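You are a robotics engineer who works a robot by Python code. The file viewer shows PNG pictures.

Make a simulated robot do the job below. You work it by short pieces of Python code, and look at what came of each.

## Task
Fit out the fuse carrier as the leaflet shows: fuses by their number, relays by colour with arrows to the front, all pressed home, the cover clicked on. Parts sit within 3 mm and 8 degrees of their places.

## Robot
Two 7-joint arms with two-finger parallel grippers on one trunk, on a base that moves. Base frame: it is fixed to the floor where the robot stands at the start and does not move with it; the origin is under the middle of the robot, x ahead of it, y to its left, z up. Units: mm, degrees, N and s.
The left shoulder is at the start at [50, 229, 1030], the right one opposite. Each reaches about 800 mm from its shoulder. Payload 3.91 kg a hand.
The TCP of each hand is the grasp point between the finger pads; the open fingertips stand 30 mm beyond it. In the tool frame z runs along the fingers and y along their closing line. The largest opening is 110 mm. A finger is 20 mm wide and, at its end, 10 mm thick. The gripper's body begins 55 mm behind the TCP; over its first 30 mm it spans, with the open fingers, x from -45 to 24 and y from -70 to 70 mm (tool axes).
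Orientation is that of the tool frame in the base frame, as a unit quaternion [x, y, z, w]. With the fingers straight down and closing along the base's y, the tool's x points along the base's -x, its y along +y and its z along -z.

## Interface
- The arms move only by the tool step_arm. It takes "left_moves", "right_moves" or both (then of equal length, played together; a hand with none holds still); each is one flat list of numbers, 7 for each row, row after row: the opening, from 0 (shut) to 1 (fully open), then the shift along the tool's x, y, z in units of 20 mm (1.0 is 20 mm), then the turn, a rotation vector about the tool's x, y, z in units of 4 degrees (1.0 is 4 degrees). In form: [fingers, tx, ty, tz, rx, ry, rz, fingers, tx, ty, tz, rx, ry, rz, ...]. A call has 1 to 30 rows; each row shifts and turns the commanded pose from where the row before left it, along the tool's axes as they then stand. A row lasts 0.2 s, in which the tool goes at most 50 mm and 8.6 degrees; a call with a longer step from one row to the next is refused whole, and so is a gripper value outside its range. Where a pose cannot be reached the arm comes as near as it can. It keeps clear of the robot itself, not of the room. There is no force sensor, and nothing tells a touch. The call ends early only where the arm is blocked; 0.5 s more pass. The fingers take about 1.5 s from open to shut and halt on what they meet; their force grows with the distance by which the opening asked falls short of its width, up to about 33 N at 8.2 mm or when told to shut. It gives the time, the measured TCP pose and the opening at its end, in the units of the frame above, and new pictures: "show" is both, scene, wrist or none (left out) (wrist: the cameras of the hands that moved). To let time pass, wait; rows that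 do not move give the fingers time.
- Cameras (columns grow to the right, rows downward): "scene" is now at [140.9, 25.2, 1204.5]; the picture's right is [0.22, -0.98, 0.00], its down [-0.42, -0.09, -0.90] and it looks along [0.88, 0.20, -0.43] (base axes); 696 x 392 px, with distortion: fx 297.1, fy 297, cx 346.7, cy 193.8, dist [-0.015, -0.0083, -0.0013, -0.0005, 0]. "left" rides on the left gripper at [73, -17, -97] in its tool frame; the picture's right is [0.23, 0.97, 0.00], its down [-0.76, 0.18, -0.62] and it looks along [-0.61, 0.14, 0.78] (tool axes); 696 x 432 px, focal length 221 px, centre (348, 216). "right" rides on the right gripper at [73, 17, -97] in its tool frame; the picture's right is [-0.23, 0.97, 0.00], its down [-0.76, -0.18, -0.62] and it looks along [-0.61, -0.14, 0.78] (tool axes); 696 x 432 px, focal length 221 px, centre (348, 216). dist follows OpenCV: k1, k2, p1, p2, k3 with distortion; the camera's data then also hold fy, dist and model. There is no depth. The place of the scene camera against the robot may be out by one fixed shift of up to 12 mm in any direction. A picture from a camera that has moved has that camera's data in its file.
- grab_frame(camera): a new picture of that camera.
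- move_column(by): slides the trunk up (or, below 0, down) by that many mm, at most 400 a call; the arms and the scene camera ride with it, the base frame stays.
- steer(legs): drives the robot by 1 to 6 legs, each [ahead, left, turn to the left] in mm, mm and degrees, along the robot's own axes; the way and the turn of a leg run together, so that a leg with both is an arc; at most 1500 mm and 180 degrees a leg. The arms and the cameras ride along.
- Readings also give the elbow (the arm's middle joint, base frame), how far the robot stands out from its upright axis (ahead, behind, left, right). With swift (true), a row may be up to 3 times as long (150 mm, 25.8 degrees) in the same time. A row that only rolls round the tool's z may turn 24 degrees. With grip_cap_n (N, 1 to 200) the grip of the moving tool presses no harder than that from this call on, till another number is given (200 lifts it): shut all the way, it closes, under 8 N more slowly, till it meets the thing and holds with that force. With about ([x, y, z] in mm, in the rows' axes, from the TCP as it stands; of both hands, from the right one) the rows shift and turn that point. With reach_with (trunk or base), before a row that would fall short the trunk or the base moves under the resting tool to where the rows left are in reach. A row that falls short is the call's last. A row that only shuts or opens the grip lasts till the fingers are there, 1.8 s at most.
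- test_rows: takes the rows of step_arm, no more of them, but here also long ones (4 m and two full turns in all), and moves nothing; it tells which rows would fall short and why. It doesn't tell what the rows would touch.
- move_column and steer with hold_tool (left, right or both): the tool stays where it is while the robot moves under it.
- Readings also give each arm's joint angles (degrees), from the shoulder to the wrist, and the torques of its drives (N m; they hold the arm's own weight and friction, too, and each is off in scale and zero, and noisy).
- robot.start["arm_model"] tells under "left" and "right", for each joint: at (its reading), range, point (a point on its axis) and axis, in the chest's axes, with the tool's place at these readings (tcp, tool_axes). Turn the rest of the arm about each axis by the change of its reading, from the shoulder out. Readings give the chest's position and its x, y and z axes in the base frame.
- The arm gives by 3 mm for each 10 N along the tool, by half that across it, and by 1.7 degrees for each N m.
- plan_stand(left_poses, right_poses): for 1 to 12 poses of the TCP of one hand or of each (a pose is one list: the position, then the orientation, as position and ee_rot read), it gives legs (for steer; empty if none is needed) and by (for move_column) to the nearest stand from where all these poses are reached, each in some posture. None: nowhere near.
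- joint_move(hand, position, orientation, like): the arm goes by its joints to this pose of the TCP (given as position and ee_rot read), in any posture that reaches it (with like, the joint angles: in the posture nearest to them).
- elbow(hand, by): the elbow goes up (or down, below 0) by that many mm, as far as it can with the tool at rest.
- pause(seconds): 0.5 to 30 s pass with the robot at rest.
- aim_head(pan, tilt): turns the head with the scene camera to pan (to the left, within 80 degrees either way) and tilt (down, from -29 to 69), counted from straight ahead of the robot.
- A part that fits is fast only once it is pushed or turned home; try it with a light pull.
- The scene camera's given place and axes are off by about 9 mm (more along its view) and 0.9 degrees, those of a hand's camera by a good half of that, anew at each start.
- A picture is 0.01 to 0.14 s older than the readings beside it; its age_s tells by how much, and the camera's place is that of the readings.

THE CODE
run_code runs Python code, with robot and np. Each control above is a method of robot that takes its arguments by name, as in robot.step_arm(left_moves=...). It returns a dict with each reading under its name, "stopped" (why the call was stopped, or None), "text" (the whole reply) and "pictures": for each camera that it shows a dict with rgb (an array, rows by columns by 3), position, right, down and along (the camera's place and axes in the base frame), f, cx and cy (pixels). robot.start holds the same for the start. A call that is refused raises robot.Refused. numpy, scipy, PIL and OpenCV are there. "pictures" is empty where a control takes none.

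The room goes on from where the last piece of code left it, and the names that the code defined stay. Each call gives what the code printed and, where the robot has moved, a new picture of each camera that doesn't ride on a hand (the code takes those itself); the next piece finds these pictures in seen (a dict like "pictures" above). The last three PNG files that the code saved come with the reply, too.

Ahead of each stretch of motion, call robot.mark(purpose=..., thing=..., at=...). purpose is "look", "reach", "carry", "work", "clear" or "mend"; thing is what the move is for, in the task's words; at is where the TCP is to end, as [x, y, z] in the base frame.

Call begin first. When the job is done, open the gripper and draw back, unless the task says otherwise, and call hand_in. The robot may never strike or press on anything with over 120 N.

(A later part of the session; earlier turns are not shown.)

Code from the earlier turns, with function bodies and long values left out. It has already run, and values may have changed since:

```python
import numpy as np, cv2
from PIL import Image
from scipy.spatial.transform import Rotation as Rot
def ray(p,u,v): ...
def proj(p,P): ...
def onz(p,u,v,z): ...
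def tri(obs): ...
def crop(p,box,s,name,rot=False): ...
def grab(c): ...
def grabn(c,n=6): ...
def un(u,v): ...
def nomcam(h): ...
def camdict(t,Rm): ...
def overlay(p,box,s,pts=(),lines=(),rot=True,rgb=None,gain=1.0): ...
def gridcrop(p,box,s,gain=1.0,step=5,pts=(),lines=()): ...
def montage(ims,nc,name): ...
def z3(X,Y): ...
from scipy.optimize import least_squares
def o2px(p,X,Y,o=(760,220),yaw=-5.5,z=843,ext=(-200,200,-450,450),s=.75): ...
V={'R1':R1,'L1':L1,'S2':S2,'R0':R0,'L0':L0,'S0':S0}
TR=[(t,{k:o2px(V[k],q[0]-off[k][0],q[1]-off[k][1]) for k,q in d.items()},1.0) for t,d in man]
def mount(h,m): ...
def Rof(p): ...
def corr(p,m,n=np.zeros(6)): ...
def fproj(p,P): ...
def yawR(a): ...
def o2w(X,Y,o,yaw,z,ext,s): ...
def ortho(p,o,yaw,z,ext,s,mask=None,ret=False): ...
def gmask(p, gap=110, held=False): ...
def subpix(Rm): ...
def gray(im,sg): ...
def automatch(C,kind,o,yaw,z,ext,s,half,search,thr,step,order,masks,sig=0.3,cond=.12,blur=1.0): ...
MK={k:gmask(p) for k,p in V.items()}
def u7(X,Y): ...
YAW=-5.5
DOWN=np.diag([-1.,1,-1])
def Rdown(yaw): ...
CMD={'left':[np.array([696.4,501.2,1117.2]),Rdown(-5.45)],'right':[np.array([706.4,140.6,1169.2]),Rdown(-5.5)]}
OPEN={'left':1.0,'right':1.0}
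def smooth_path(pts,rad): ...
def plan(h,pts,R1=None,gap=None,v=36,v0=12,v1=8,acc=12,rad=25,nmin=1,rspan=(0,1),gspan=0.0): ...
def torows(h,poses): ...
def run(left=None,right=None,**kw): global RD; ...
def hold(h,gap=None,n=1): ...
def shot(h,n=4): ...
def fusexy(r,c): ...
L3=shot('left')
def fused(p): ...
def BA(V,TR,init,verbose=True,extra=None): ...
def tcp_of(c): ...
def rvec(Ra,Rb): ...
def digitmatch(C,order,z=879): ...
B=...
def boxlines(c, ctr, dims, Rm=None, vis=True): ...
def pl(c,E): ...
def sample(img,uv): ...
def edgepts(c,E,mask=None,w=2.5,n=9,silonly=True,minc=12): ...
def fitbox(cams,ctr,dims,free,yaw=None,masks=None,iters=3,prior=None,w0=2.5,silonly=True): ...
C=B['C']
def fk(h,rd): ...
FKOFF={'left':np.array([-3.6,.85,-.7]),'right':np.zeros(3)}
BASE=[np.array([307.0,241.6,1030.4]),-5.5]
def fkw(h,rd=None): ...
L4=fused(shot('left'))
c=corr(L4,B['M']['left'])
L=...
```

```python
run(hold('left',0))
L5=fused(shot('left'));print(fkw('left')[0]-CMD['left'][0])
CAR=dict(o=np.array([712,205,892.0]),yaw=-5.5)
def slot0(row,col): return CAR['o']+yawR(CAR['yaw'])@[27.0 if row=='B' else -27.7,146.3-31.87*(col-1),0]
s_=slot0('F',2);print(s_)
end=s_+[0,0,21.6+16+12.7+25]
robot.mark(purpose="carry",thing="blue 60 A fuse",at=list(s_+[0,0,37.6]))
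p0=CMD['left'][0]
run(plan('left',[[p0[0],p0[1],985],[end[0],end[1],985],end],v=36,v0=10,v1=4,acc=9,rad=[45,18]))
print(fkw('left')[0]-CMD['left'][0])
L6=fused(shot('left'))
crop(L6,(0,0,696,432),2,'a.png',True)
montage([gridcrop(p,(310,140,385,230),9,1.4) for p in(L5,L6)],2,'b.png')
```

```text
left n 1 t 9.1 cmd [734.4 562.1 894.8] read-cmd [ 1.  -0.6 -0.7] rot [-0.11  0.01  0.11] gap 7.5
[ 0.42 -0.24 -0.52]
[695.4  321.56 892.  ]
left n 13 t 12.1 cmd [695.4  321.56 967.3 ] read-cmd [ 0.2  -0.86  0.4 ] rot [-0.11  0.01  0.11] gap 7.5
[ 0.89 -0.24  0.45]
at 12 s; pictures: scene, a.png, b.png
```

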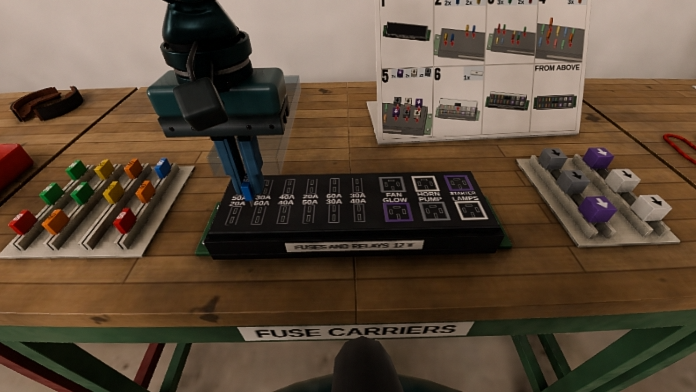

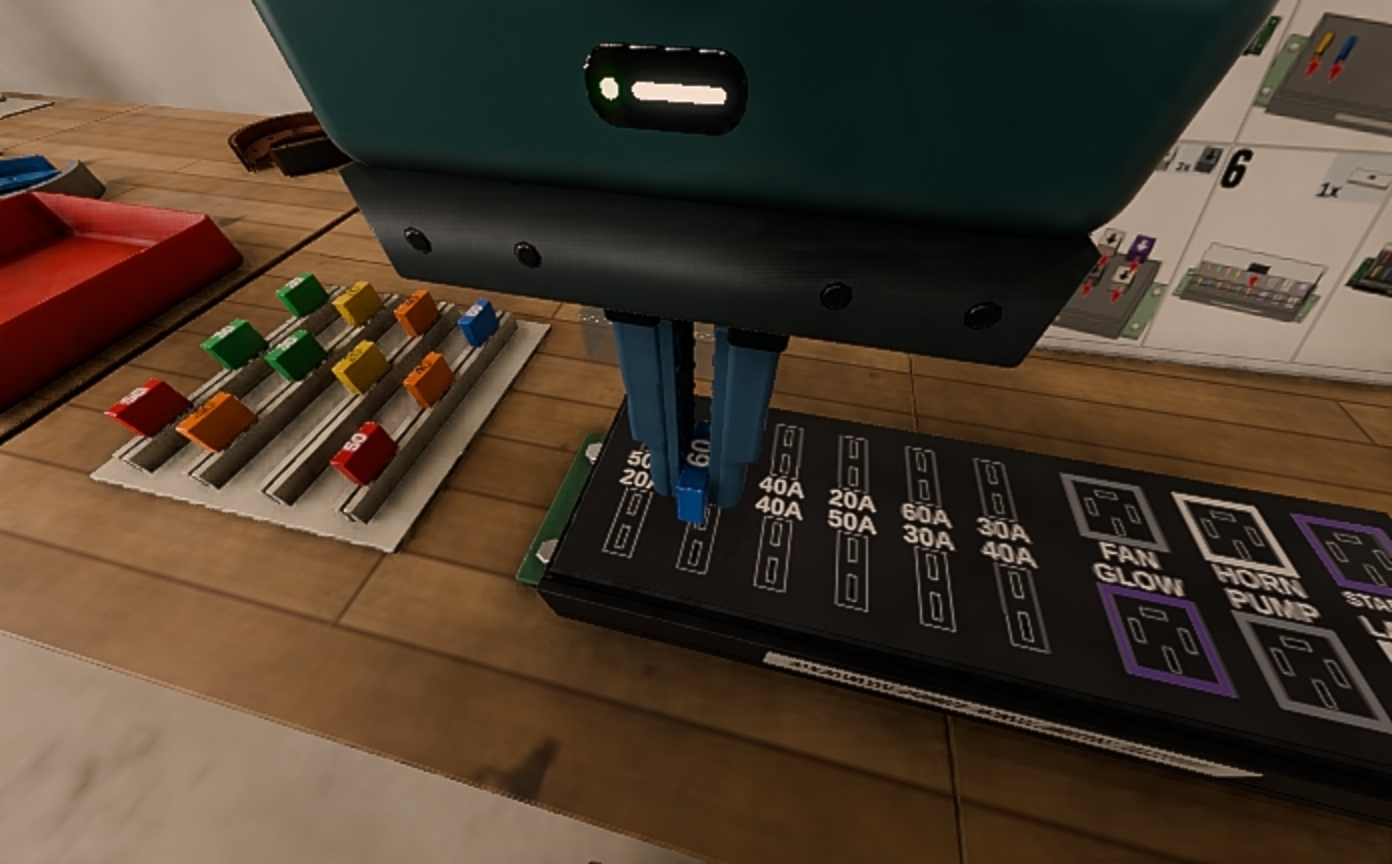

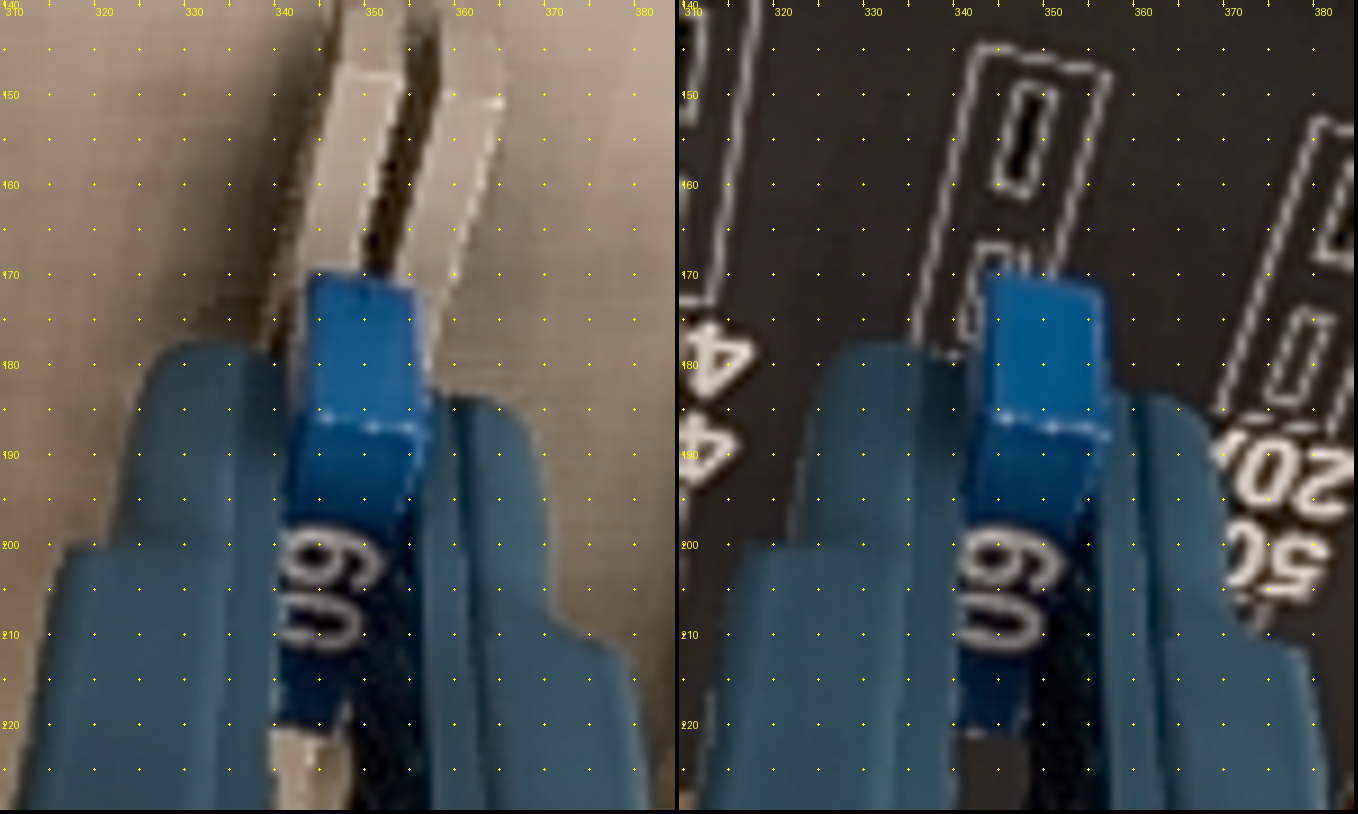

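```python
V.update(L4=L4,L6=L6)
HELD=((-16,16),(-6,6),(14,52))
MK['L4']=gmask(L4,23.5);MK['L6']=gmask(L6,7.5,HELD)
for k in('L4','L6'): B['C'][k]=corr(V[k],B['M']['left']);B['C'][k].update(cx=347.5,cy=215.5)
S6=shot('scene')
for it in range(2):
    Tc=automatch(B['C'],'c',(712,205),-5.5,B['z']['c'],(-65,65,-190,190),3,26,8,.8,42,['L6','R1','L2','L1','S2','L3','R0','L0'],MK,blur=.8)
    Tt=automatch(B['C'],'t',(850,320),-5.5,B['z']['t'],(-330,330,-750,650),1,15,5,.8,36,['L6','L2','L3','L4','R1','L1','S2','R0','L0'],MK,sig=.4)
    Td=digitmatch(B['C'],['L3','L2','L4','L1'])
    print(len(Tc),len(Tt),len(Td))
    B=BA(V,TR+Tc+Tt+Td,B,verbose=it==1)
for k in('L1','L2','L3','L4','L6'):
    p_,R_=tcp_of(B['C'][k]);f_=fkw('left',V[k]['rd']);print(k,p_,'vis-fk',p_-f_[0],rvec(R_,f_[1]))
CEXT=(-65,65,-200,200)
im=ortho(B['C']['L6'],(712,205),-5.5,B['z']['c'],(-60,60,-100,180),5);Image.fromarray(im).save('a.png')
gridcrop(S6,(215,165,285,225),14,1.6).save('b.png')
```

```text
72 37 4
71 30 4
cost 166.22757732796197 1030
{'left': array([ 1.74, -5.55, -8.52, -0.23, -0.09, -0.07]), 'right': array([ 0.15,  4.64,  3.53, -0.01, -0.42,  0.14]), 'scene': array([-1.05,  9.16, -0.4 , -0.3 ,  0.16,  1.2 ])}
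sd [0.15 0.22 0.23 0.08 0.05 0.05 0.17 0.21 0.22 0.09 0.07 0.04]
grip [  9.66  22.81  45.24 -61.86  22.79  24.86 -61.86  21.4   55.11 -52.49
  22.33  54.12 -71.81] z [891.93 837.08] [0.43 0.54]
gripres [ 0.2   0.12 -0.05  0.23  0.27 -0.13  0.1   0.43  0.23  0.17  0.12  0.03
  0.11  0.11  0.17 -0.01 -0.31 -0.37 -0.03  0.06 -0.26 -0.2   0.62  0.51
 -0.96 -0.07 -0.36 -0.75 -0.11 -0.06  0.04 -0.03  0.27 -0.29 -0.1   0.01
  0.16 -0.24  0.12  0.06  0.08 -0.16  0.23  0.05 -0.35  0.25 -0.02 -0.04
 -0.37  0.29]
R1 91 0.14 [ 0.28  0.14  0.53 -0.06 -0.02  0.03]
L1 71 0.14 [ 0.   -0.06  0.28  0.    0.02 -0.  ]
S2 89 0.15 [ 0.12  0.02 -0.18  0.01  0.02  0.02]
R0 14 0.34 [-0.08  0.02 -0.39  0.01  0.08 -0.03]
L0 10 0.29 [-0.07 -0.18 -0.03  0.04 -0.03  0.03]
S0 8 0.36 [-0.13  0.07  0.18 -0.02 -0.01  0.01]
L2 33 0.19 [ 0.11  0.48  0.6   0.01  0.01 -0.02]
L3 18 0.12 [-0.72  0.3  -0.41  0.01  0.05  0.05]
L4 9 0.17 [ 0.58 -0.21 -0.53 -0.03  0.04 -0.03]
L6 52 0.1 [ 0.02 -0.53 -0.11  0.   -0.03  0.02]
L1 [ 697.57  501.52 1116.89] vis-fk [0.04 0.02 0.11] [ 0.03 -0.03 -0.04]
L2 [734.96 562.3  995.83] vis-fk [ 0.15 -0.06 -0.42] [-0.02  0.07  0.03]
L3 [737.41 561.98 927.73] vis-fk [ 0.49 -0.32  0.31] [-0.09  0.02 -0.03]
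L4 [735.44 561.92 894.7 ] vis-fk [0.62 0.06 0.42] [-0.   -0.05  0.06]
L6 [696.13 321.39 967.41] vis-fk [-0.15  0.07 -0.34] [ 0.01  0.04 -0.05]
at 12 s; pictures: a.png, b.png
```

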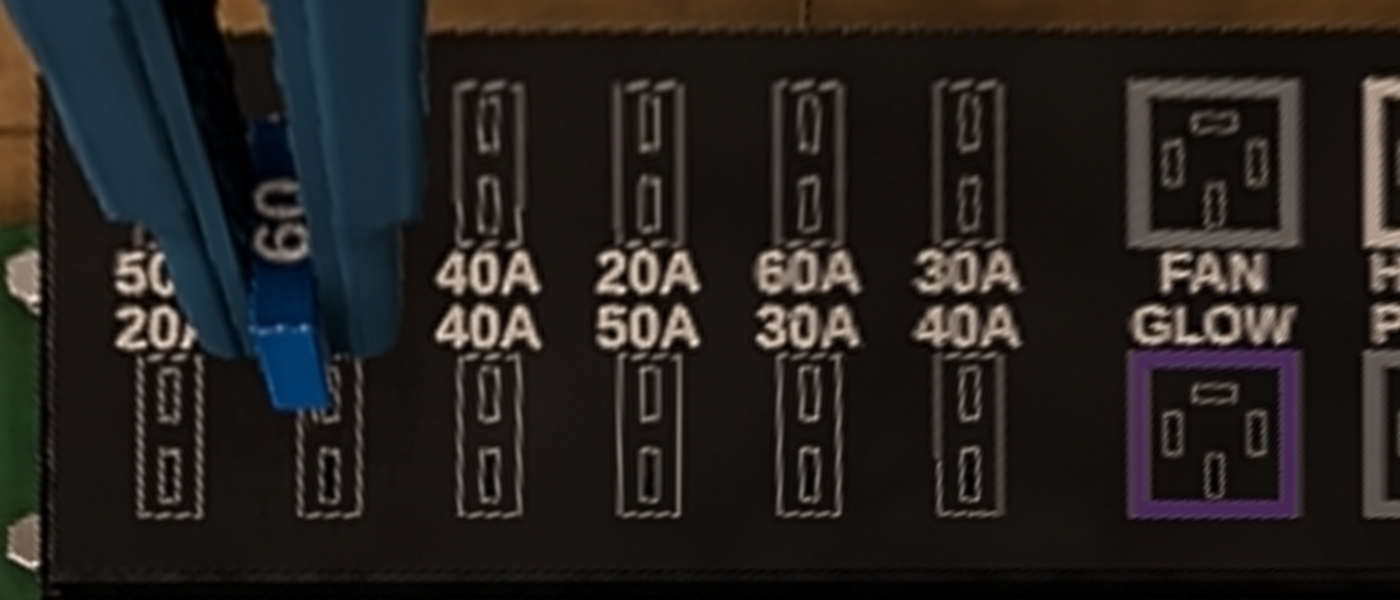

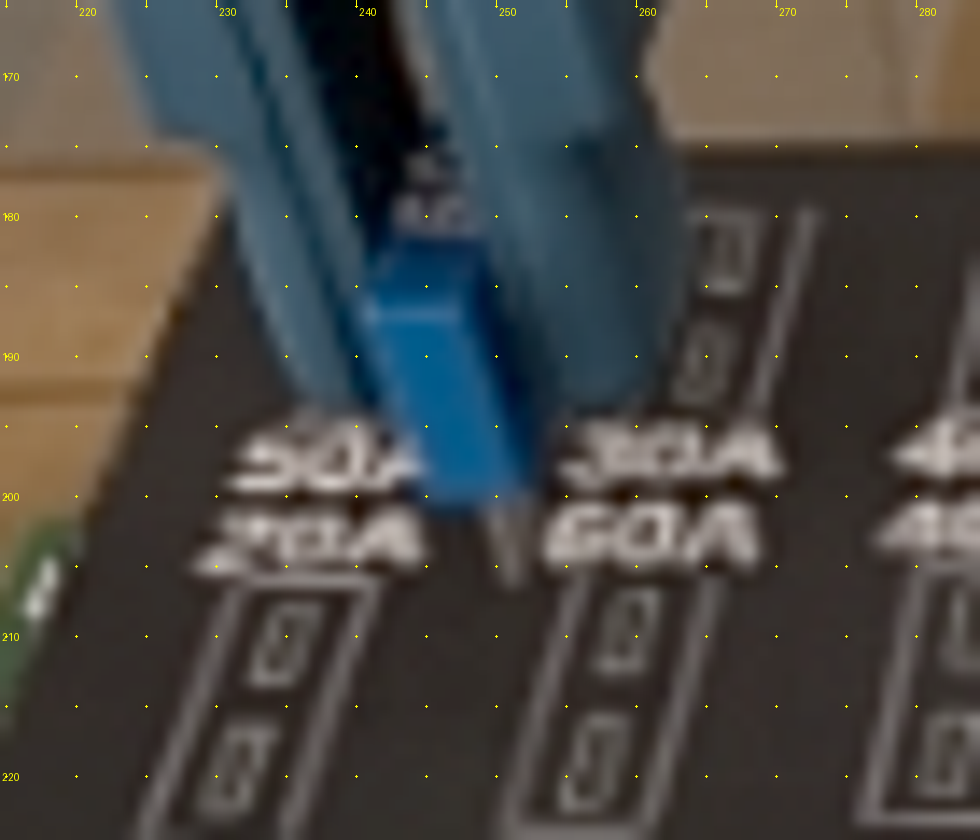

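```python
def rectd(x,y,a,b):
    dx,dy=np.abs(x)-a,np.abs(y)-b
    return np.where((dx>0)|(dy>0),np.hypot(np.maximum(dx,0),np.maximum(dy,0)),np.maximum(dx,dy))
def fitslot(c,ctr,mask):
    ext=(-17.3,17.3,-9,9);s=6
    im,m,uv=ortho(c,ctr,YAW,B['z']['c'],ext,s,mask,True)
    if m.mean()<.98: return None
    g=gray(im,1.5);X,Y=np.meshgrid(np.arange(g.shape[1]),np.arange(g.shape[0]));x=ext[1]-Y/s;y=ext[3]-X/s
    def res(q):
        xx,yy=x-q[0],y-q[1]
        d1=rectd(xx,yy,q[2],q[3]);d2=rectd(np.abs(xx)-q[4],yy,q[5],q[6])
        return (q[7]+q[8]*np.exp(-d1**2/(2*q[10]**2))+q[9]*np.exp(-d2**2/(2*q[10]**2))-g).ravel()
    return least_squares(res,[0,0,16,6.2,8.1,5,1.8,20,60,50,.6]).x
out=[]
for row in 'FB':
    for col in range(1,7):
        ctr=np.array([712,205,0])+yawR(YAW)@[27.4 if row=='B' else -27.1,146-32*(col-1),0]
        for k in('L6','L2'):
            q=fitslot(B['C'][k],ctr,MK[k])
            if q is not None: print(row,col,k,q[:7]);out.append((row,col,k,q))
ct=camdict(*mount('left',B['M']['left']));ct.update(cx=347.5,cy=215.5)
def toolcam(p):
    c=camdict(*mount(p['cam'],B['M'][p['cam']]));Q=DOWN
    c={k:(Q@v if isinstance(v,np.ndarray) else v) for k,v in c.items()};c.update(cx=347.5,cy=215.5,rgb=p['rgb'],cam=p['cam']);return c   # hand frame: x ahead, y left, z up, origin TCP
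hc=toolcam(L6)
L=pl(hc,boxlines(hc,[-.44,0,-15.9],(29.2,8.9,21.6),np.eye(3)))
overlay(L6,(320,150,380,235),12,lines=L,gain=1.6).save('a.png')
sc=corr(S6,B['M']['scene']);sc['position']=sc['position']+B['x'][18:21]
p_,R_=tcp_of(B['C']['L6']);top=p_+R_@[.44,0,15.9]
L=pl(sc,boxlines(sc,top,(29.2,8.9,21.6)))+sum([pl(sc,boxlines(sc,top+yawR(YAW)@[e*8.15,0,-21.6],(8,.8,12.7))) for e in(1,-1)],[])
overlay(S6,(225,170,275,220),18,lines=L,gain=1.6,rot=False).save('b.png')
```

```text
F 1 L2 [ 0.    0.11 15.76  6.25  8.08  4.89  1.57]
F 2 L2 [ 0.08  0.16 15.76  6.24  8.1   4.9   1.58]
F 3 L6 [ 0.11  0.19 15.78  5.89  8.1   4.92  1.59]
F 4 L6 [ 0.19  0.19 15.82  5.92  8.14  4.96  1.6 ]
F 5 L6 [ 0.27  0.25 15.83  5.9   8.1   4.95  1.57]
F 6 L6 [ 0.3   0.18 15.78  6.18  8.08  4.91  1.58]
B 1 L2 [-0.46  0.21 15.81  6.24  8.06  4.87  1.54]
B 2 L2 [-0.41  0.27 15.79  6.24  8.05  4.86  1.55]
B 3 L2 [-0.3   0.31 15.8   6.24  8.04  4.88  1.56]
B 4 L6 [-0.26  0.27 15.83  6.24  8.07  4.78  1.58]
B 5 L6 [-0.2   0.33 15.85  6.25  8.06  4.87  1.53]
B 6 L6 [-0.13  0.34 15.85  6.25  8.06  4.78  1.51]
at 12 s; pictures: a.png, b.png
```

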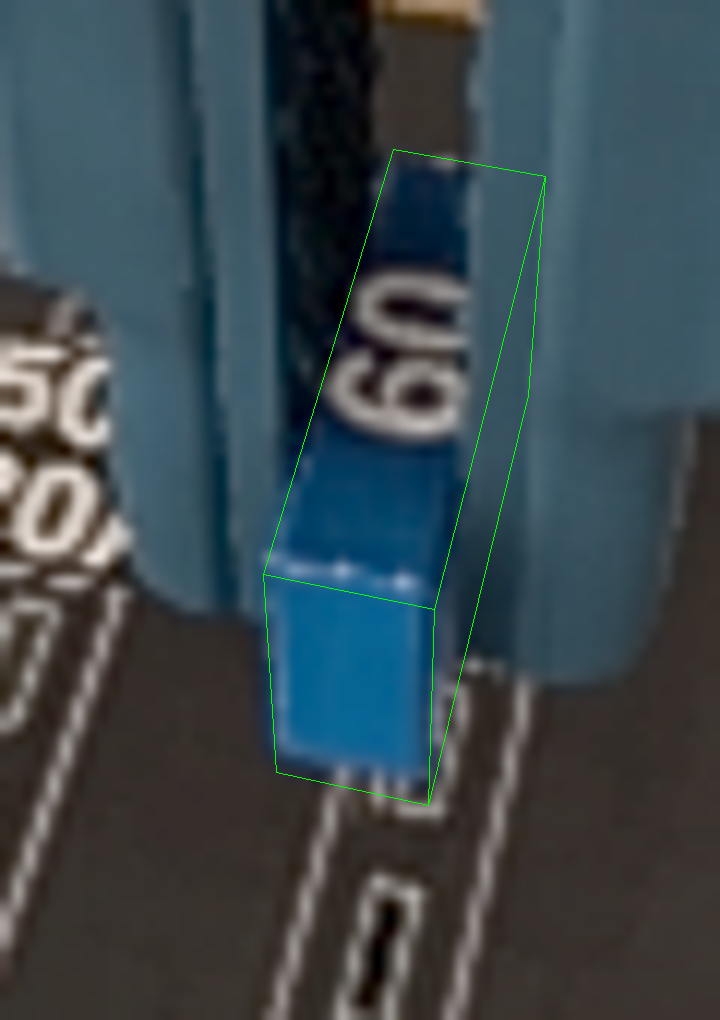

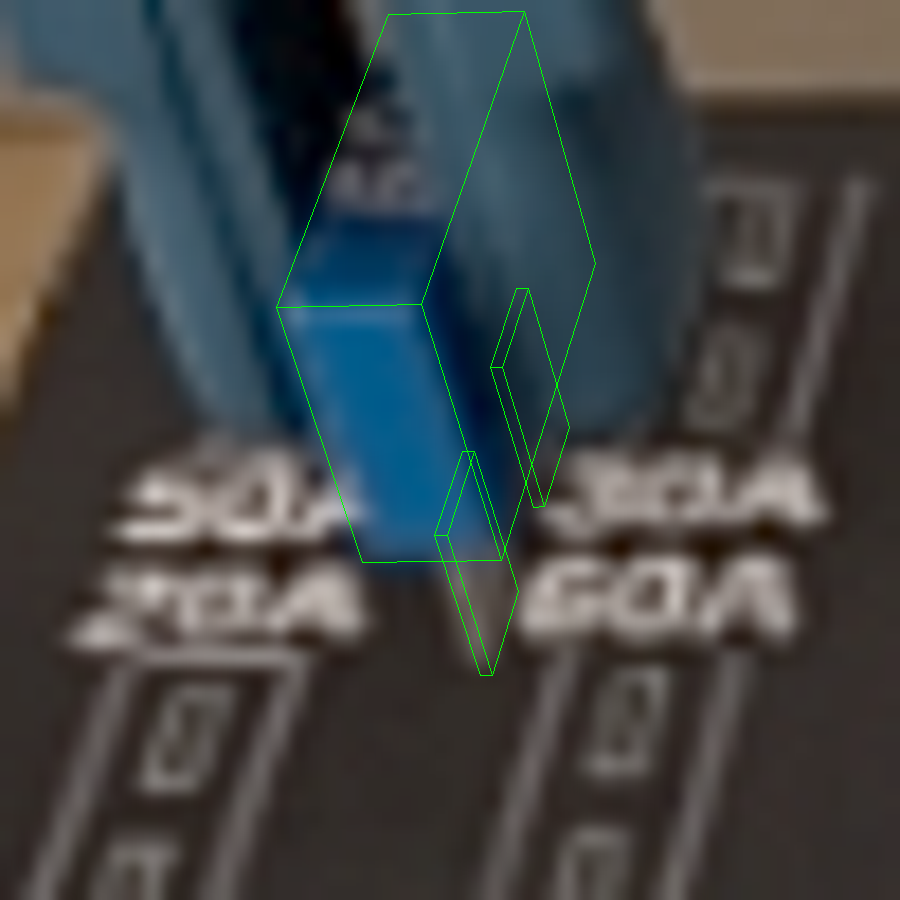

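```python
CYAW=-5.39;ZC=B['z']['c']
CO=np.array([712,205,ZC])+yawR(-5.5)@[-.08,146.17,0]
def cw(x,y,z=0): return CO+yawR(CYAW)@[x,y,z]
def slot(row,col): return cw(27.0 if row=='B' else -27.0,-32.0*(col-1))
TEXT=(-56,56,-335,25);TS=3
def mk_template(views):
    acc=0;ws=0
    for c,mask,w in views:
        im,m,uv=ortho(c,CO,CYAW,ZC,TEXT,TS,mask,True)
        J=np.abs(np.gradient(uv[...,0],axis=1)*np.gradient(uv[...,1],axis=0)-np.gradient(uv[...,0],axis=0)*np.gradient(uv[...,1],axis=1))
        g=cv2.cvtColor(im,cv2.COLOR_RGB2GRAY).astype(np.float32);lo,hi=np.percentile(g[m],[30,99]);g=(g-lo)/(hi-lo)
        W=cv2.GaussianBlur(cv2.erode(m.astype(np.uint8),np.ones((9,9))).astype(np.float32),(0,0),2)*m*J**2*w
        acc=acc+g*W;ws=ws+W
    return (acc/(ws+1e-12)).astype(np.float32)
TPL=mk_template([(B['C'][k],MK[k],1) for k in('L6','L2','L1','R1')])
Image.fromarray(np.clip(TPL*200+30,0,255).astype(np.uint8)).save('b.png')
KP=[(sx*x,-32.*c,8,11) for c in range(6) for sx in(1,-1) for x in(5.3,19,35)]+[(sx*x,-208.8-47*c+dy,8,11) for c in range(3) for sx in(1,-1) for x in(5.3,19,35) for dy in(-9,9)]
SEATED=[]
def objmask(c,mask):
    m=mask.copy()
    for ctr,dims in SEATED:
        P=np.array([ctr+yawR(CYAW)@[a*(dims[0]/2+1),b*(dims[1]/2+1),d] for a in(1,-1) for b in(1,-1) for d in(0,dims[2]+1)])
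        if ((P-c['position'])@c['along']>10).all(): cv2.fillConvexPoly(m,cv2.convexHull(np.clip(fproj(c,P),-3000,3000).round().astype(np.int32)),0)
    return m
def camat(p,pos,Rt):
    t,Rm=mount(p['cam'],B['M'][p['cam']]);c=camdict(pos+Rt@t,Rt@Rm);c.update(cx=347.5,cy=215.5,rgb=p['rgb'],cam=p['cam']);return c
def locate(p,held=False,verbose=True):
    h=p['cam'];p0,R0=fkw(h,p['rd']);x=np.zeros(6);mk=gmask(p,p['gap'],held)
    pose=lambda x:(p0+x[:3],Rot.from_rotvec(np.radians(x[3:])).as_matrix()@R0)
    Tb=cv2.GaussianBlur(TPL,(0,0),1.6)
    for it in range(2):
        c=camat(p,*pose(x));im,m,uv=ortho(c,CO,CYAW,ZC,TEXT,TS,objmask(c,mk),True);g=gray(im,1.8);sr=9 if it==0 else 4
        P=[];U=[]
        for kx,ky,hx,hy in KP:
            X=int(round((TEXT[3]-ky)*TS));Y=int(round((TEXT[1]-kx)*TS));a=hy*TS;b=hx*TS
            if not m[Y-b-2:Y+b+3,X-a-2:X+a+3].all(): continue
            q=subpix(cv2.matchTemplate(g[Y-b-sr:Y+b+sr+1,X-a-sr:X+a+sr+1],Tb[Y-b:Y+b+1,X-a:X+a+1],cv2.TM_CCOEFF_NORMED))
            if q is None or q[2]<.7: continue
            P.append(o2w(X,Y,CO,CYAW,ZC,TEXT,TS));U.append(fproj(c,o2w(X+q[0]-sr,Y+q[1]-sr,CO,CYAW,ZC,TEXT,TS))[0])
        if len(P)<3: print('few matches',len(P));return pose(x)
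        P=np.array(P);U=np.array(U)
        s=least_squares(lambda x:np.r_[(fproj(camat(p,*pose(x)),P)-U).ravel()/.2,x[:3]/.6,x[3:]/.07],x,loss='soft_l1',f_scale=1.5);x=s.x
    if verbose: print('  locate n',len(P),'rms',round(float(np.sqrt(np.mean(s.fun[:-6]**2))*.2),2),'vis-fk',x)
    p['pose']=pose(x);p['c']=camat(p,*pose(x))
    return pose(x)
print(locate(L6,HELD)[0])
inh=np.array([-.1,-.1,-15.9])   # fuse top centre in the hand frame (ahead, left, up)
def tcp_for(sl,inh,hgt,dz): return sl+[0,0,hgt+dz]-yawR(CYAW)@inh
goal=tcp_for(slot('F',2),inh,21.6,12.7+3);print(goal)
run(plan('left',[goal-[.4,-.1,0]],Rdown(CYAW),v=12,v0=10,v1=3,acc=5))
L7=fused(shot('left'));p_,R_=locate(L7,HELD)
print('err',yawR(CYAW).T@(p_-goal),rvec(R_,Rdown(CYAW)),'act-cmd',p_-CMD['left'][0])
overlay(L7,(280,130,420,240),8,gain=1.4).save('a.png')
```

```text
locate n 45 rms 0.02 vis-fk [-0.18  0.07 -0.32  0.02  0.03 -0.04]
[696.1  321.38 967.43]
[696.15 321.27 945.13]
left n 4 t 13.2 cmd [695.75 321.37 945.13] read-cmd [ 0.75 -1.17  0.57] rot [-0.11  0.01  0.  ] gap 7.5
  locate n 37 rms 0.04 vis-fk [ 0.75  0.15  1.09 -0.04 -0.02 -0.01]
err [ 1.35 -0.41 -0.38] [-0.04  0.08 -0.04] act-cmd [ 1.7  -0.64 -0.38]
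at 13 s; pictures: scene, b.png, a.png
```

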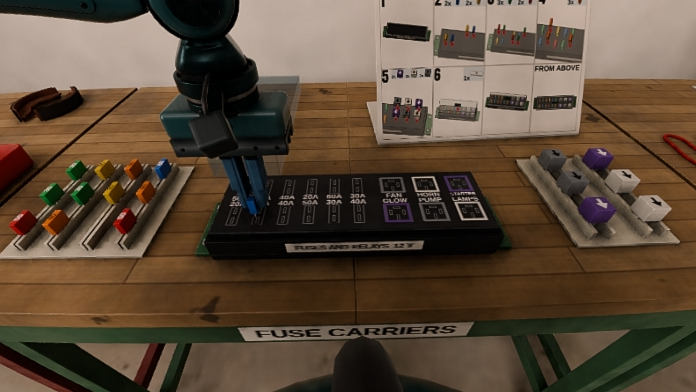

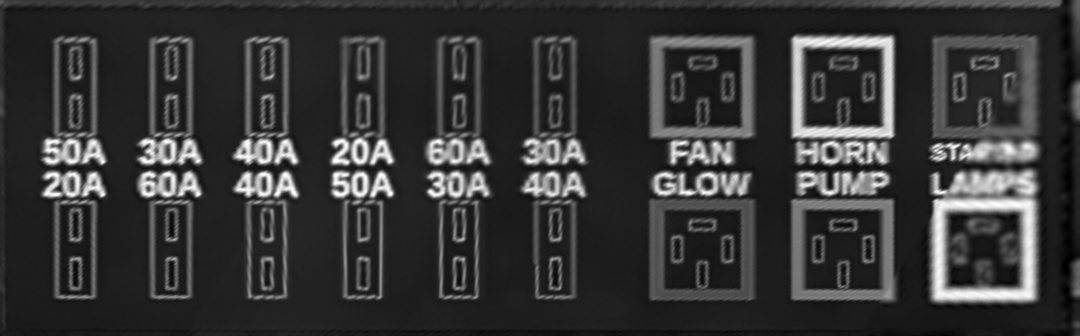

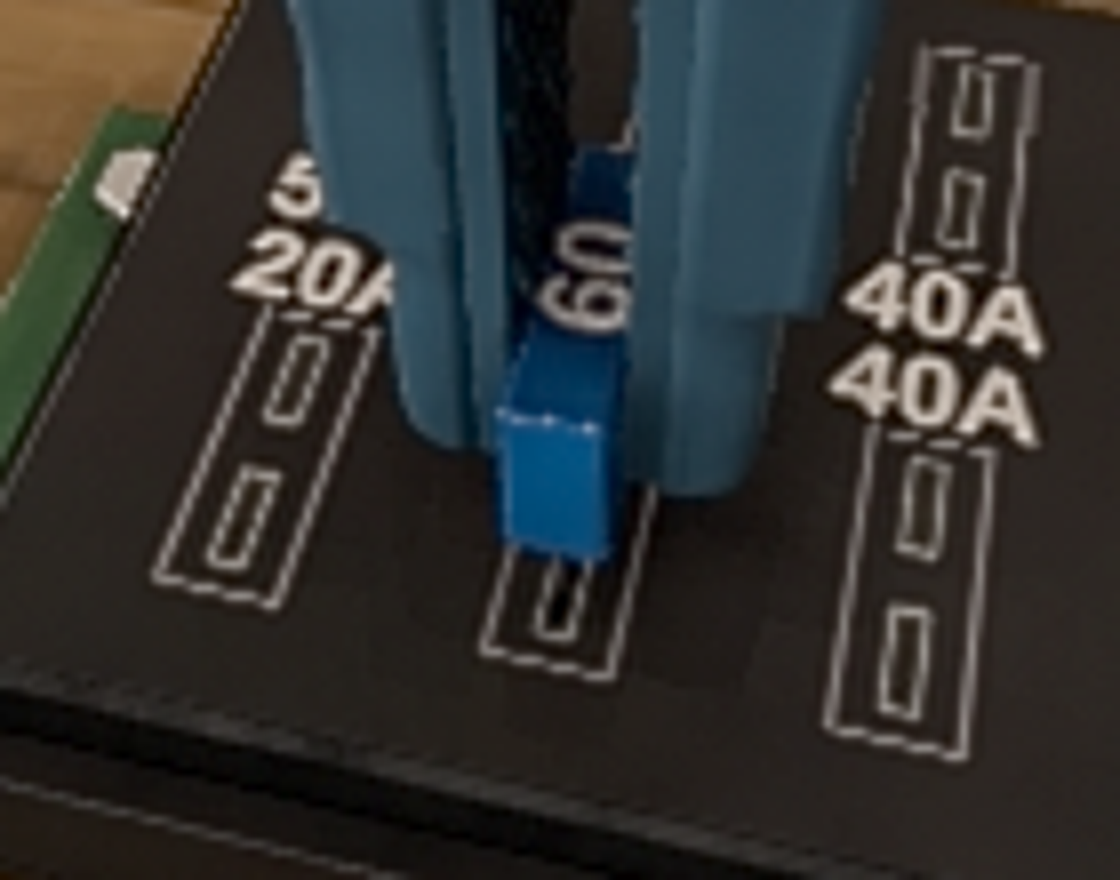

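```python
print(RD['text'])
L7b=fused(shot('left'));p_,R_=locate(L7b,HELD)
print('err',yawR(CYAW).T@(p_-goal),rvec(R_,Rdown(CYAW)),'act-cmd',p_-CMD['left'][0]);print(L7b['allpos'],L7['allpos'])
```

```text
clock: 13.2
left_position: [696.5, 320.2, 945.7]
left_ee_rot: [0.047, 0.999, -0.001, 0.0]
left_finger_gap: 7.5
left_joint angles: [-50.6, 146.7, 64.2, 113.5, 119.5, -76.6, 69.2]
left_joint torques: [10.72, 1.41, 5.76, -2.28, 0.02, 0.01, 0.06]
left_elbow: [603.3, 597.3, 1196.4]
right_position: [706.8, 140.3, 1169.1]
right_ee_rot: [0.048, 0.999, 0.001, 0.0]
right_finger_gap: 110.1
right_joint angles: [128.8, 16.5, -84.4, 72.3, -56.8, 115.1, -114.7]
right_joint torques: [12.22, 1.81, 5.89, -1.41, -0.12, -0.16, -0.06]
right_elbow: [559.5, -83.0, 1220.5]
left joints allow a turn about the tool's z of: [240.0, -100.0]
trunk travel left (down, up): [-250.0, 253.0]
robot x, y, heading: [307.2, 241.8, -5.5]
stands out: [457.0, 295.0, 452.0, 363.0]
chest position: [303.6, 241.6, 1031.0]
chest axes: [[0.9954, -0.0955, 0.0], [0.0955, 0.9954, 0.0], [0.0, 0.0, 1.0]]
head pan, tilt: [0.0, 42.0]
  locate n 37 rms 0.04 vis-fk [ 0.75  0.15  1.09 -0.04 -0.02 -0.01]
err [ 1.35 -0.41 -0.37] [-0.04  0.08 -0.04] act-cmd [ 1.7  -0.64 -0.37]
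[[ 623.7  311.1 1041.3]
 [ 623.7  311.1 1041.3]
 [ 623.7  311.1 1041.3]
 [ 623.7  311.1 1041.3]] [[ 623.7  311.1 1041.3]
 [ 623.7  311.1 1041.3]
 [ 623.7  311.1 1041.3]
 [ 623.7  311.1 1041.3]]
at 13 s; pictures: none, as the robot has not moved
```

```python
def nudge(h,p_,goal,n=1): 
    d=goal-p_;return [(CMD[h][0]+d*(i+1)/n,CMD[h][1],OPEN[h]) for i in range(n)]
goal=tcp_for(slot('F',2),inh,21.6,12.7+1.2)
run(nudge('left',p_,goal)+[])
L8=fused(shot('left'));p_,R_=locate(L8,HELD)
print('err',yawR(CYAW).T@(p_-goal),rvec(R_,Rdown(CYAW)),'act-cmd',p_-CMD['left'][0]);print(RD['left_joint angles'],RD['chest position'])
```

```text
left n 1 t 13.7 cmd [694.45 321.91 943.71] read-cmd [ 1.15 -0.91  1.09] rot [-0.11  0.01  0.  ] gap 7.5
  locate n 37 rms 0.04 vis-fk [ 0.09  0.17  0.27 -0.03  0.06  0.03]
err [0.22 0.54 0.21] [-0.01  0.   -0.1 ] act-cmd [ 1.97 -0.12 -0.16]
[-50.5, 146.5, 64.1, 113.8, 119.3, -76.5, 69.2] [303.5, 241.6, 1031.0]
at 14 s; pictures: scene
```

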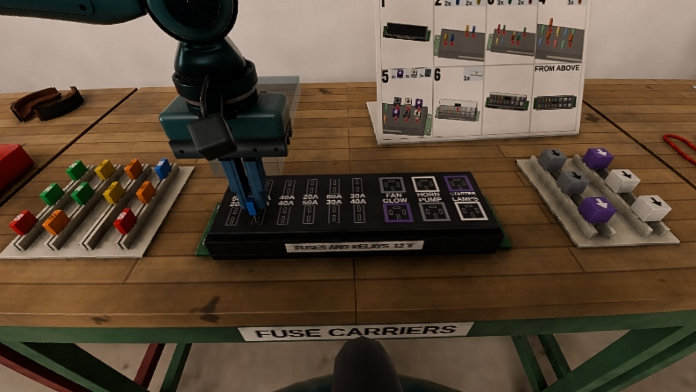

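```python
robot.mark(purpose="work",thing="blue 60 A fuse into its slot",at=list(tcp_for(slot('F',2),inh,21.6,0)))
goal=tcp_for(slot('F',2),inh,21.6,12.7-5)
g2=goal+yawR(CYAW)@[0,.15,0]
run(nudge('left',p_,g2,2))
L9=fused(shot('left'));p_,R_=locate(L9,HELD)
print('err',yawR(CYAW).T@(p_-goal),rvec(R_,Rdown(CYAW)),'act-cmd',p_-CMD['left'][0]);print(RD['left_joint torques'])
montage([overlay(p,(310,150,390,235),8,gain=1.4) for p in(L8,L9)],2,'a.png')
```

```text
left n 2 t 14.4 cmd [694.2  321.54 937.3 ] read-cmd [0.5  0.66 2.2 ] rot [-0.11  0.01  0.  ] gap 7.5
  locate n 36 rms 0.03 vis-fk [ 0.21 -0.18  0.35  0.04  0.02 -0.03]
err [-0.67 -0.1   1.56] [-0.19 -0.04 -0.1 ] act-cmd [ 1.28 -0.3   1.39]
[9.37, 0.55, 4.53, -1.83, 0.01, -0.47, 0.0]
at 14 s; pictures: scene, a.png
```

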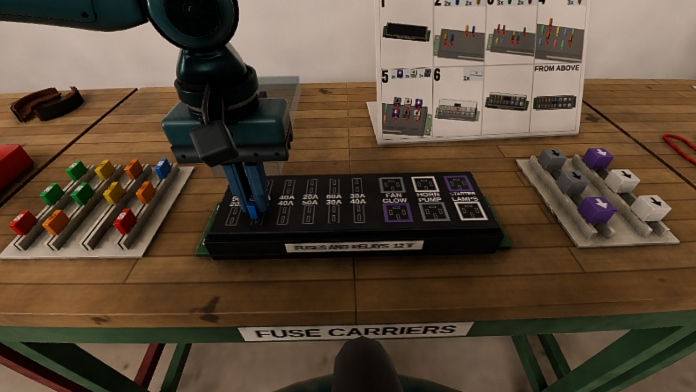

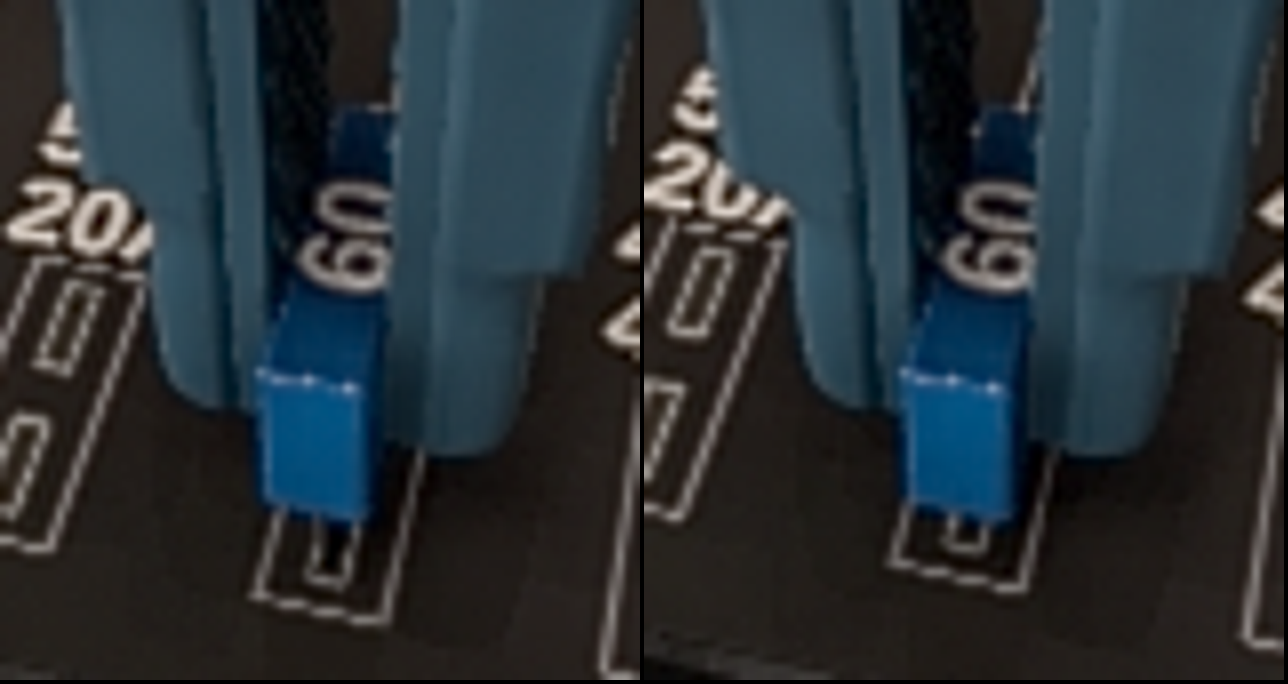

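```python
def jac_arm(h,rd):
    m=robot.start['arm_model'][h];q=np.radians(np.array(rd[h+'_joint angles'])-m['at']);Rm=np.eye(3);t=np.zeros(3);A=[];O=[]
    for i in range(7):
        a=Rm@np.array(m['axis'][i]);a/=np.linalg.norm(a);o=Rm@np.array(m['point'][i])+t;A.append(a);O.append(o)
        Q=Rot.from_rotvec(a*q[i]).as_matrix();Rm=Q@Rm;t=Q@(t-o)+o
    p=Rm@np.array(m['tcp'])+t
    return np.array([np.r_[np.cross(a,(p+Rm@np.array(m['tool_axes'][2])*40-o)/1000),a] for a,o in zip(A,O)])
def force(h,rd0,rd):
    J=jac_arm(h,rd)[:,:3];d=np.array(rd[h+'_joint torques'])-rd0[h+'_joint torques'];w=1/np.array([.4,.4,.3,.3,.08,.08,.08])
    return np.linalg.lstsq(J*w[:,None],d*w,rcond=None)[0]
print('F by hand',force('left',L8['rd'],RD))
run(plan('left',[CMD['left'][0]+[.3,0,-5]],v=2.5,v0=2.5,v1=2.5))
L10=fused(shot('left'));p_,R_=locate(L10,HELD);seat=tcp_for(slot('F',2),inh,21.6,0)
print('to seat',yawR(CYAW).T@(p_-seat),rvec(R_,Rdown(CYAW)),'act-cmd',p_-CMD['left'][0],'F',force('left',L8['rd'],RD))
montage([overlay(p,(310,150,390,235),8,gain=1.4) for p in(L9,L10)],2,'a.png')
```

```text
F by hand [-0.71  1.94 -3.66]
left n 3 t 15.3 cmd [694.5  321.54 932.3 ] read-cmd [ 0.8  -0.34  3.1 ] rot [-0.11  0.01  0.  ] gap 7.5
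  locate n 35 rms 0.04 vis-fk [-0.08 -0.15  0.68  0.03  0.03 -0.03]
to seat [-0.49 -0.13  5.43] [-0.21 -0.1  -0.06] act-cmd [ 1.15 -0.35  2.57] F [-0.28  0.76 -7.83]
at 15 s; pictures: scene, a.png
```

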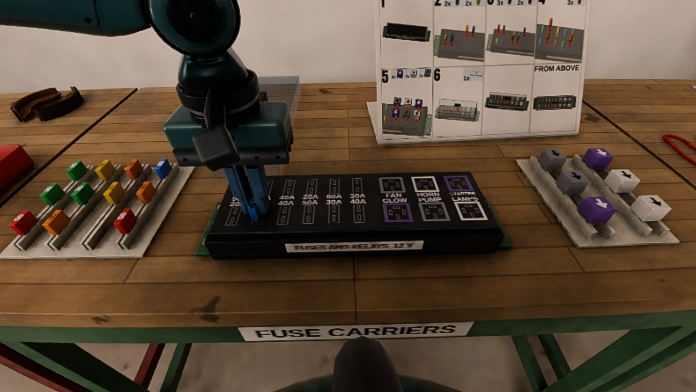

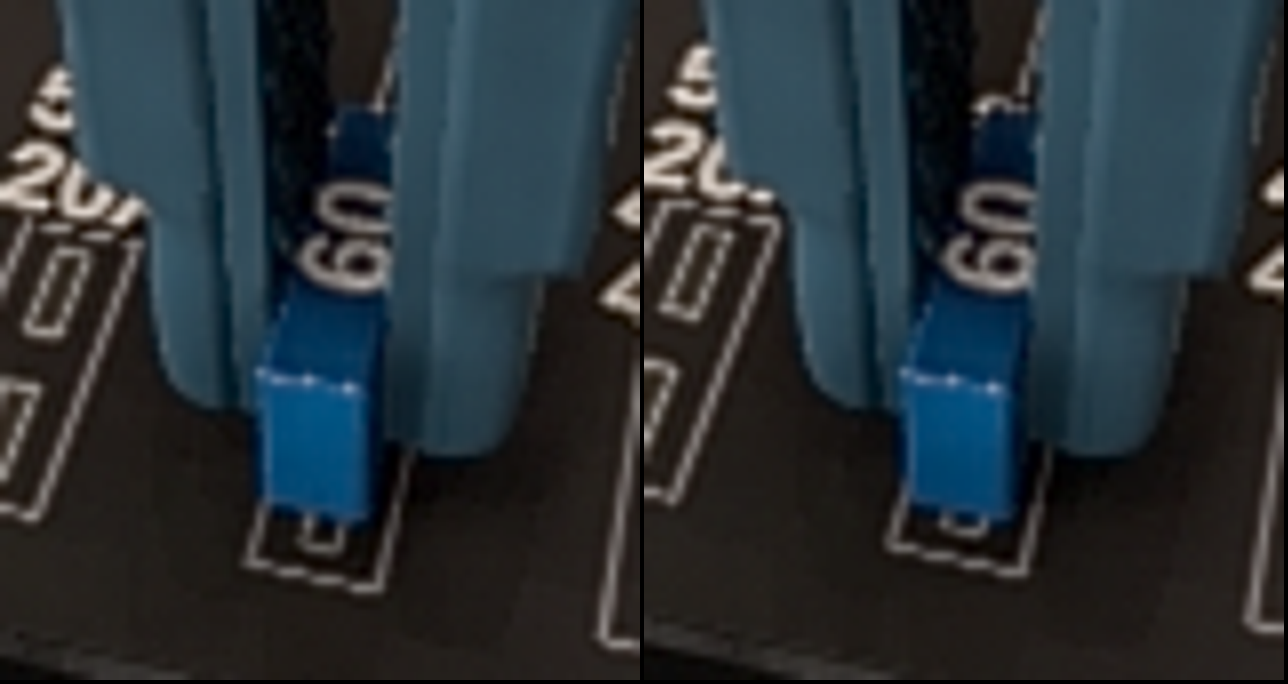

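```python
c0=CMD['left'][0]
run(plan('left',[[c0[0]+.2,c0[1],seat[2]-7.5]],v=4,v0=4,v1=2.5))
L11=fused(shot('left'));p_,R_=locate(L11,HELD)
print('to seat',yawR(CYAW).T@(p_-seat),rvec(R_,Rdown(CYAW)),'act-cmd',p_-CMD['left'][0],'F',force('left',L8['rd'],RD))
montage([overlay(p,(310,150,390,235),8,gain=1.4) for p in(L10,L11)],2,'a.png')
S11=shot('scene');gridcrop(S11,(225,180,285,235),14,1.6).save('b.png')
```

```text
left n 3 t 16.1 cmd [694.7  321.54 921.93] read-cmd [-0.3  -0.54  8.87] rot [-0.12 -0.11  0.  ] gap 7.5
  locate n 33 rms 0.04 vis-fk [-0.4  -0.07  1.36  0.01  0.01  0.02]
to seat [-0.48 -0.1   0.11] [-0.25 -0.13 -0.07] act-cmd [ 0.96 -0.32  7.61] F [  1.13  -0.51 -19.93]
at 16 s; pictures: scene, a.png, b.png
```

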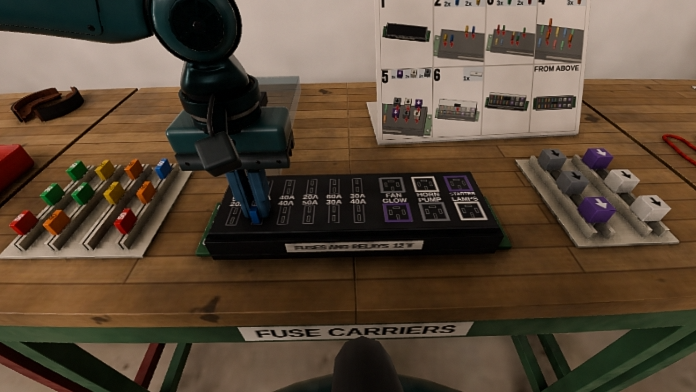

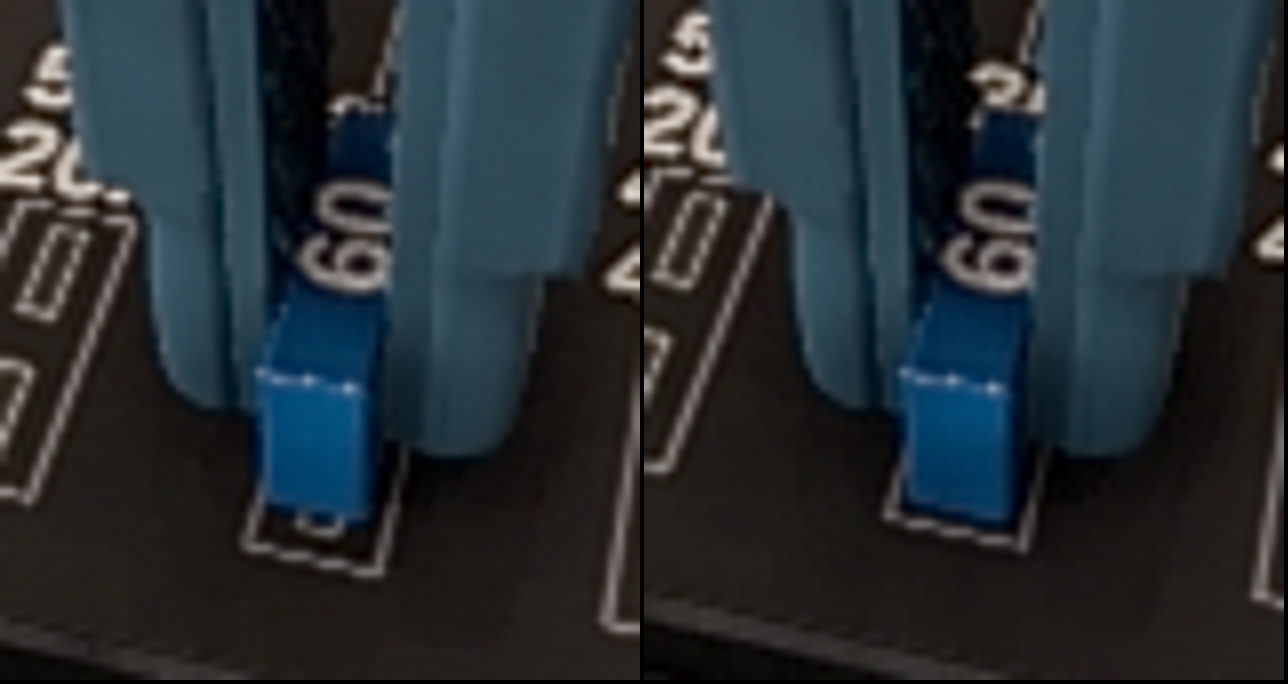

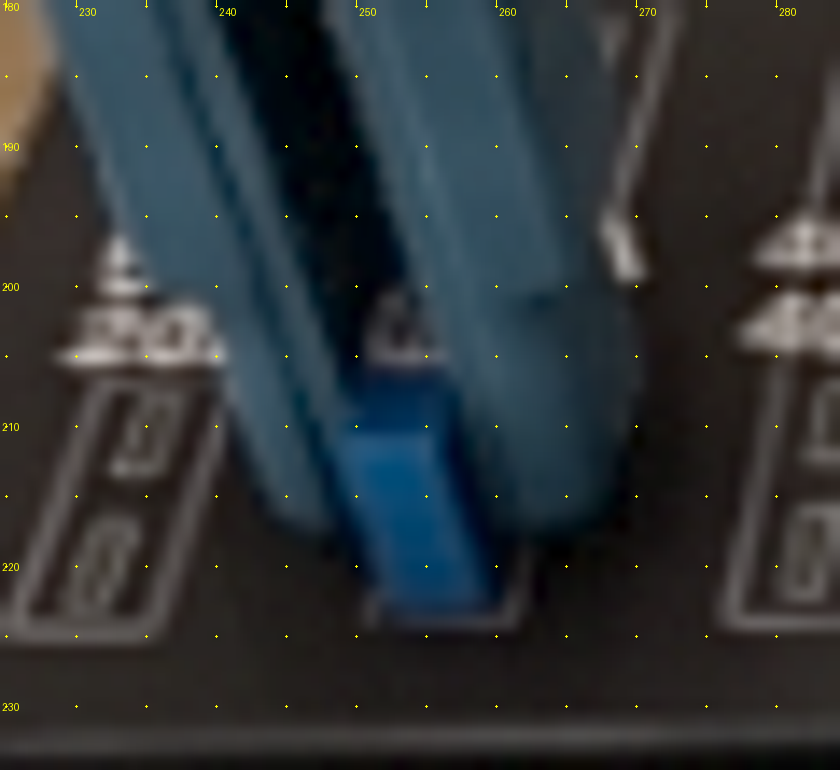

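```python
c0=CMD['left'][0]
run(plan('left',[[c0[0],c0[1],seat[2]+1.7]],v=7,v0=7,v1=3))
L12=fused(shot('left'));p_,R_=locate(L12,HELD)
print('to seat',yawR(CYAW).T@(p_-seat),rvec(R_,Rdown(CYAW)),'act-cmd',p_-CMD['left'][0],'F',force('left',L8['rd'],RD))
montage([overlay(p,(310,150,390,235),8,gain=1.4) for p in(L11,L12)],2,'a.png')
```

```text
left n 2 t 16.7 cmd [694.7  321.54 931.13] read-cmd [-0.1  -0.54 -0.33] rot [-0.11  0.12  0.  ] gap 7.5
  locate n 33 rms 0.04 vis-fk [ 0.38 -0.41  0.19  0.02  0.01 -0.03]
to seat [-0.46 -0.08  0.24] [-0.2   0.02 -0.06] act-cmd [ 0.99 -0.3  -1.46] F [-1.63  2.7   2.35]
at 17 s; pictures: scene, a.png
```

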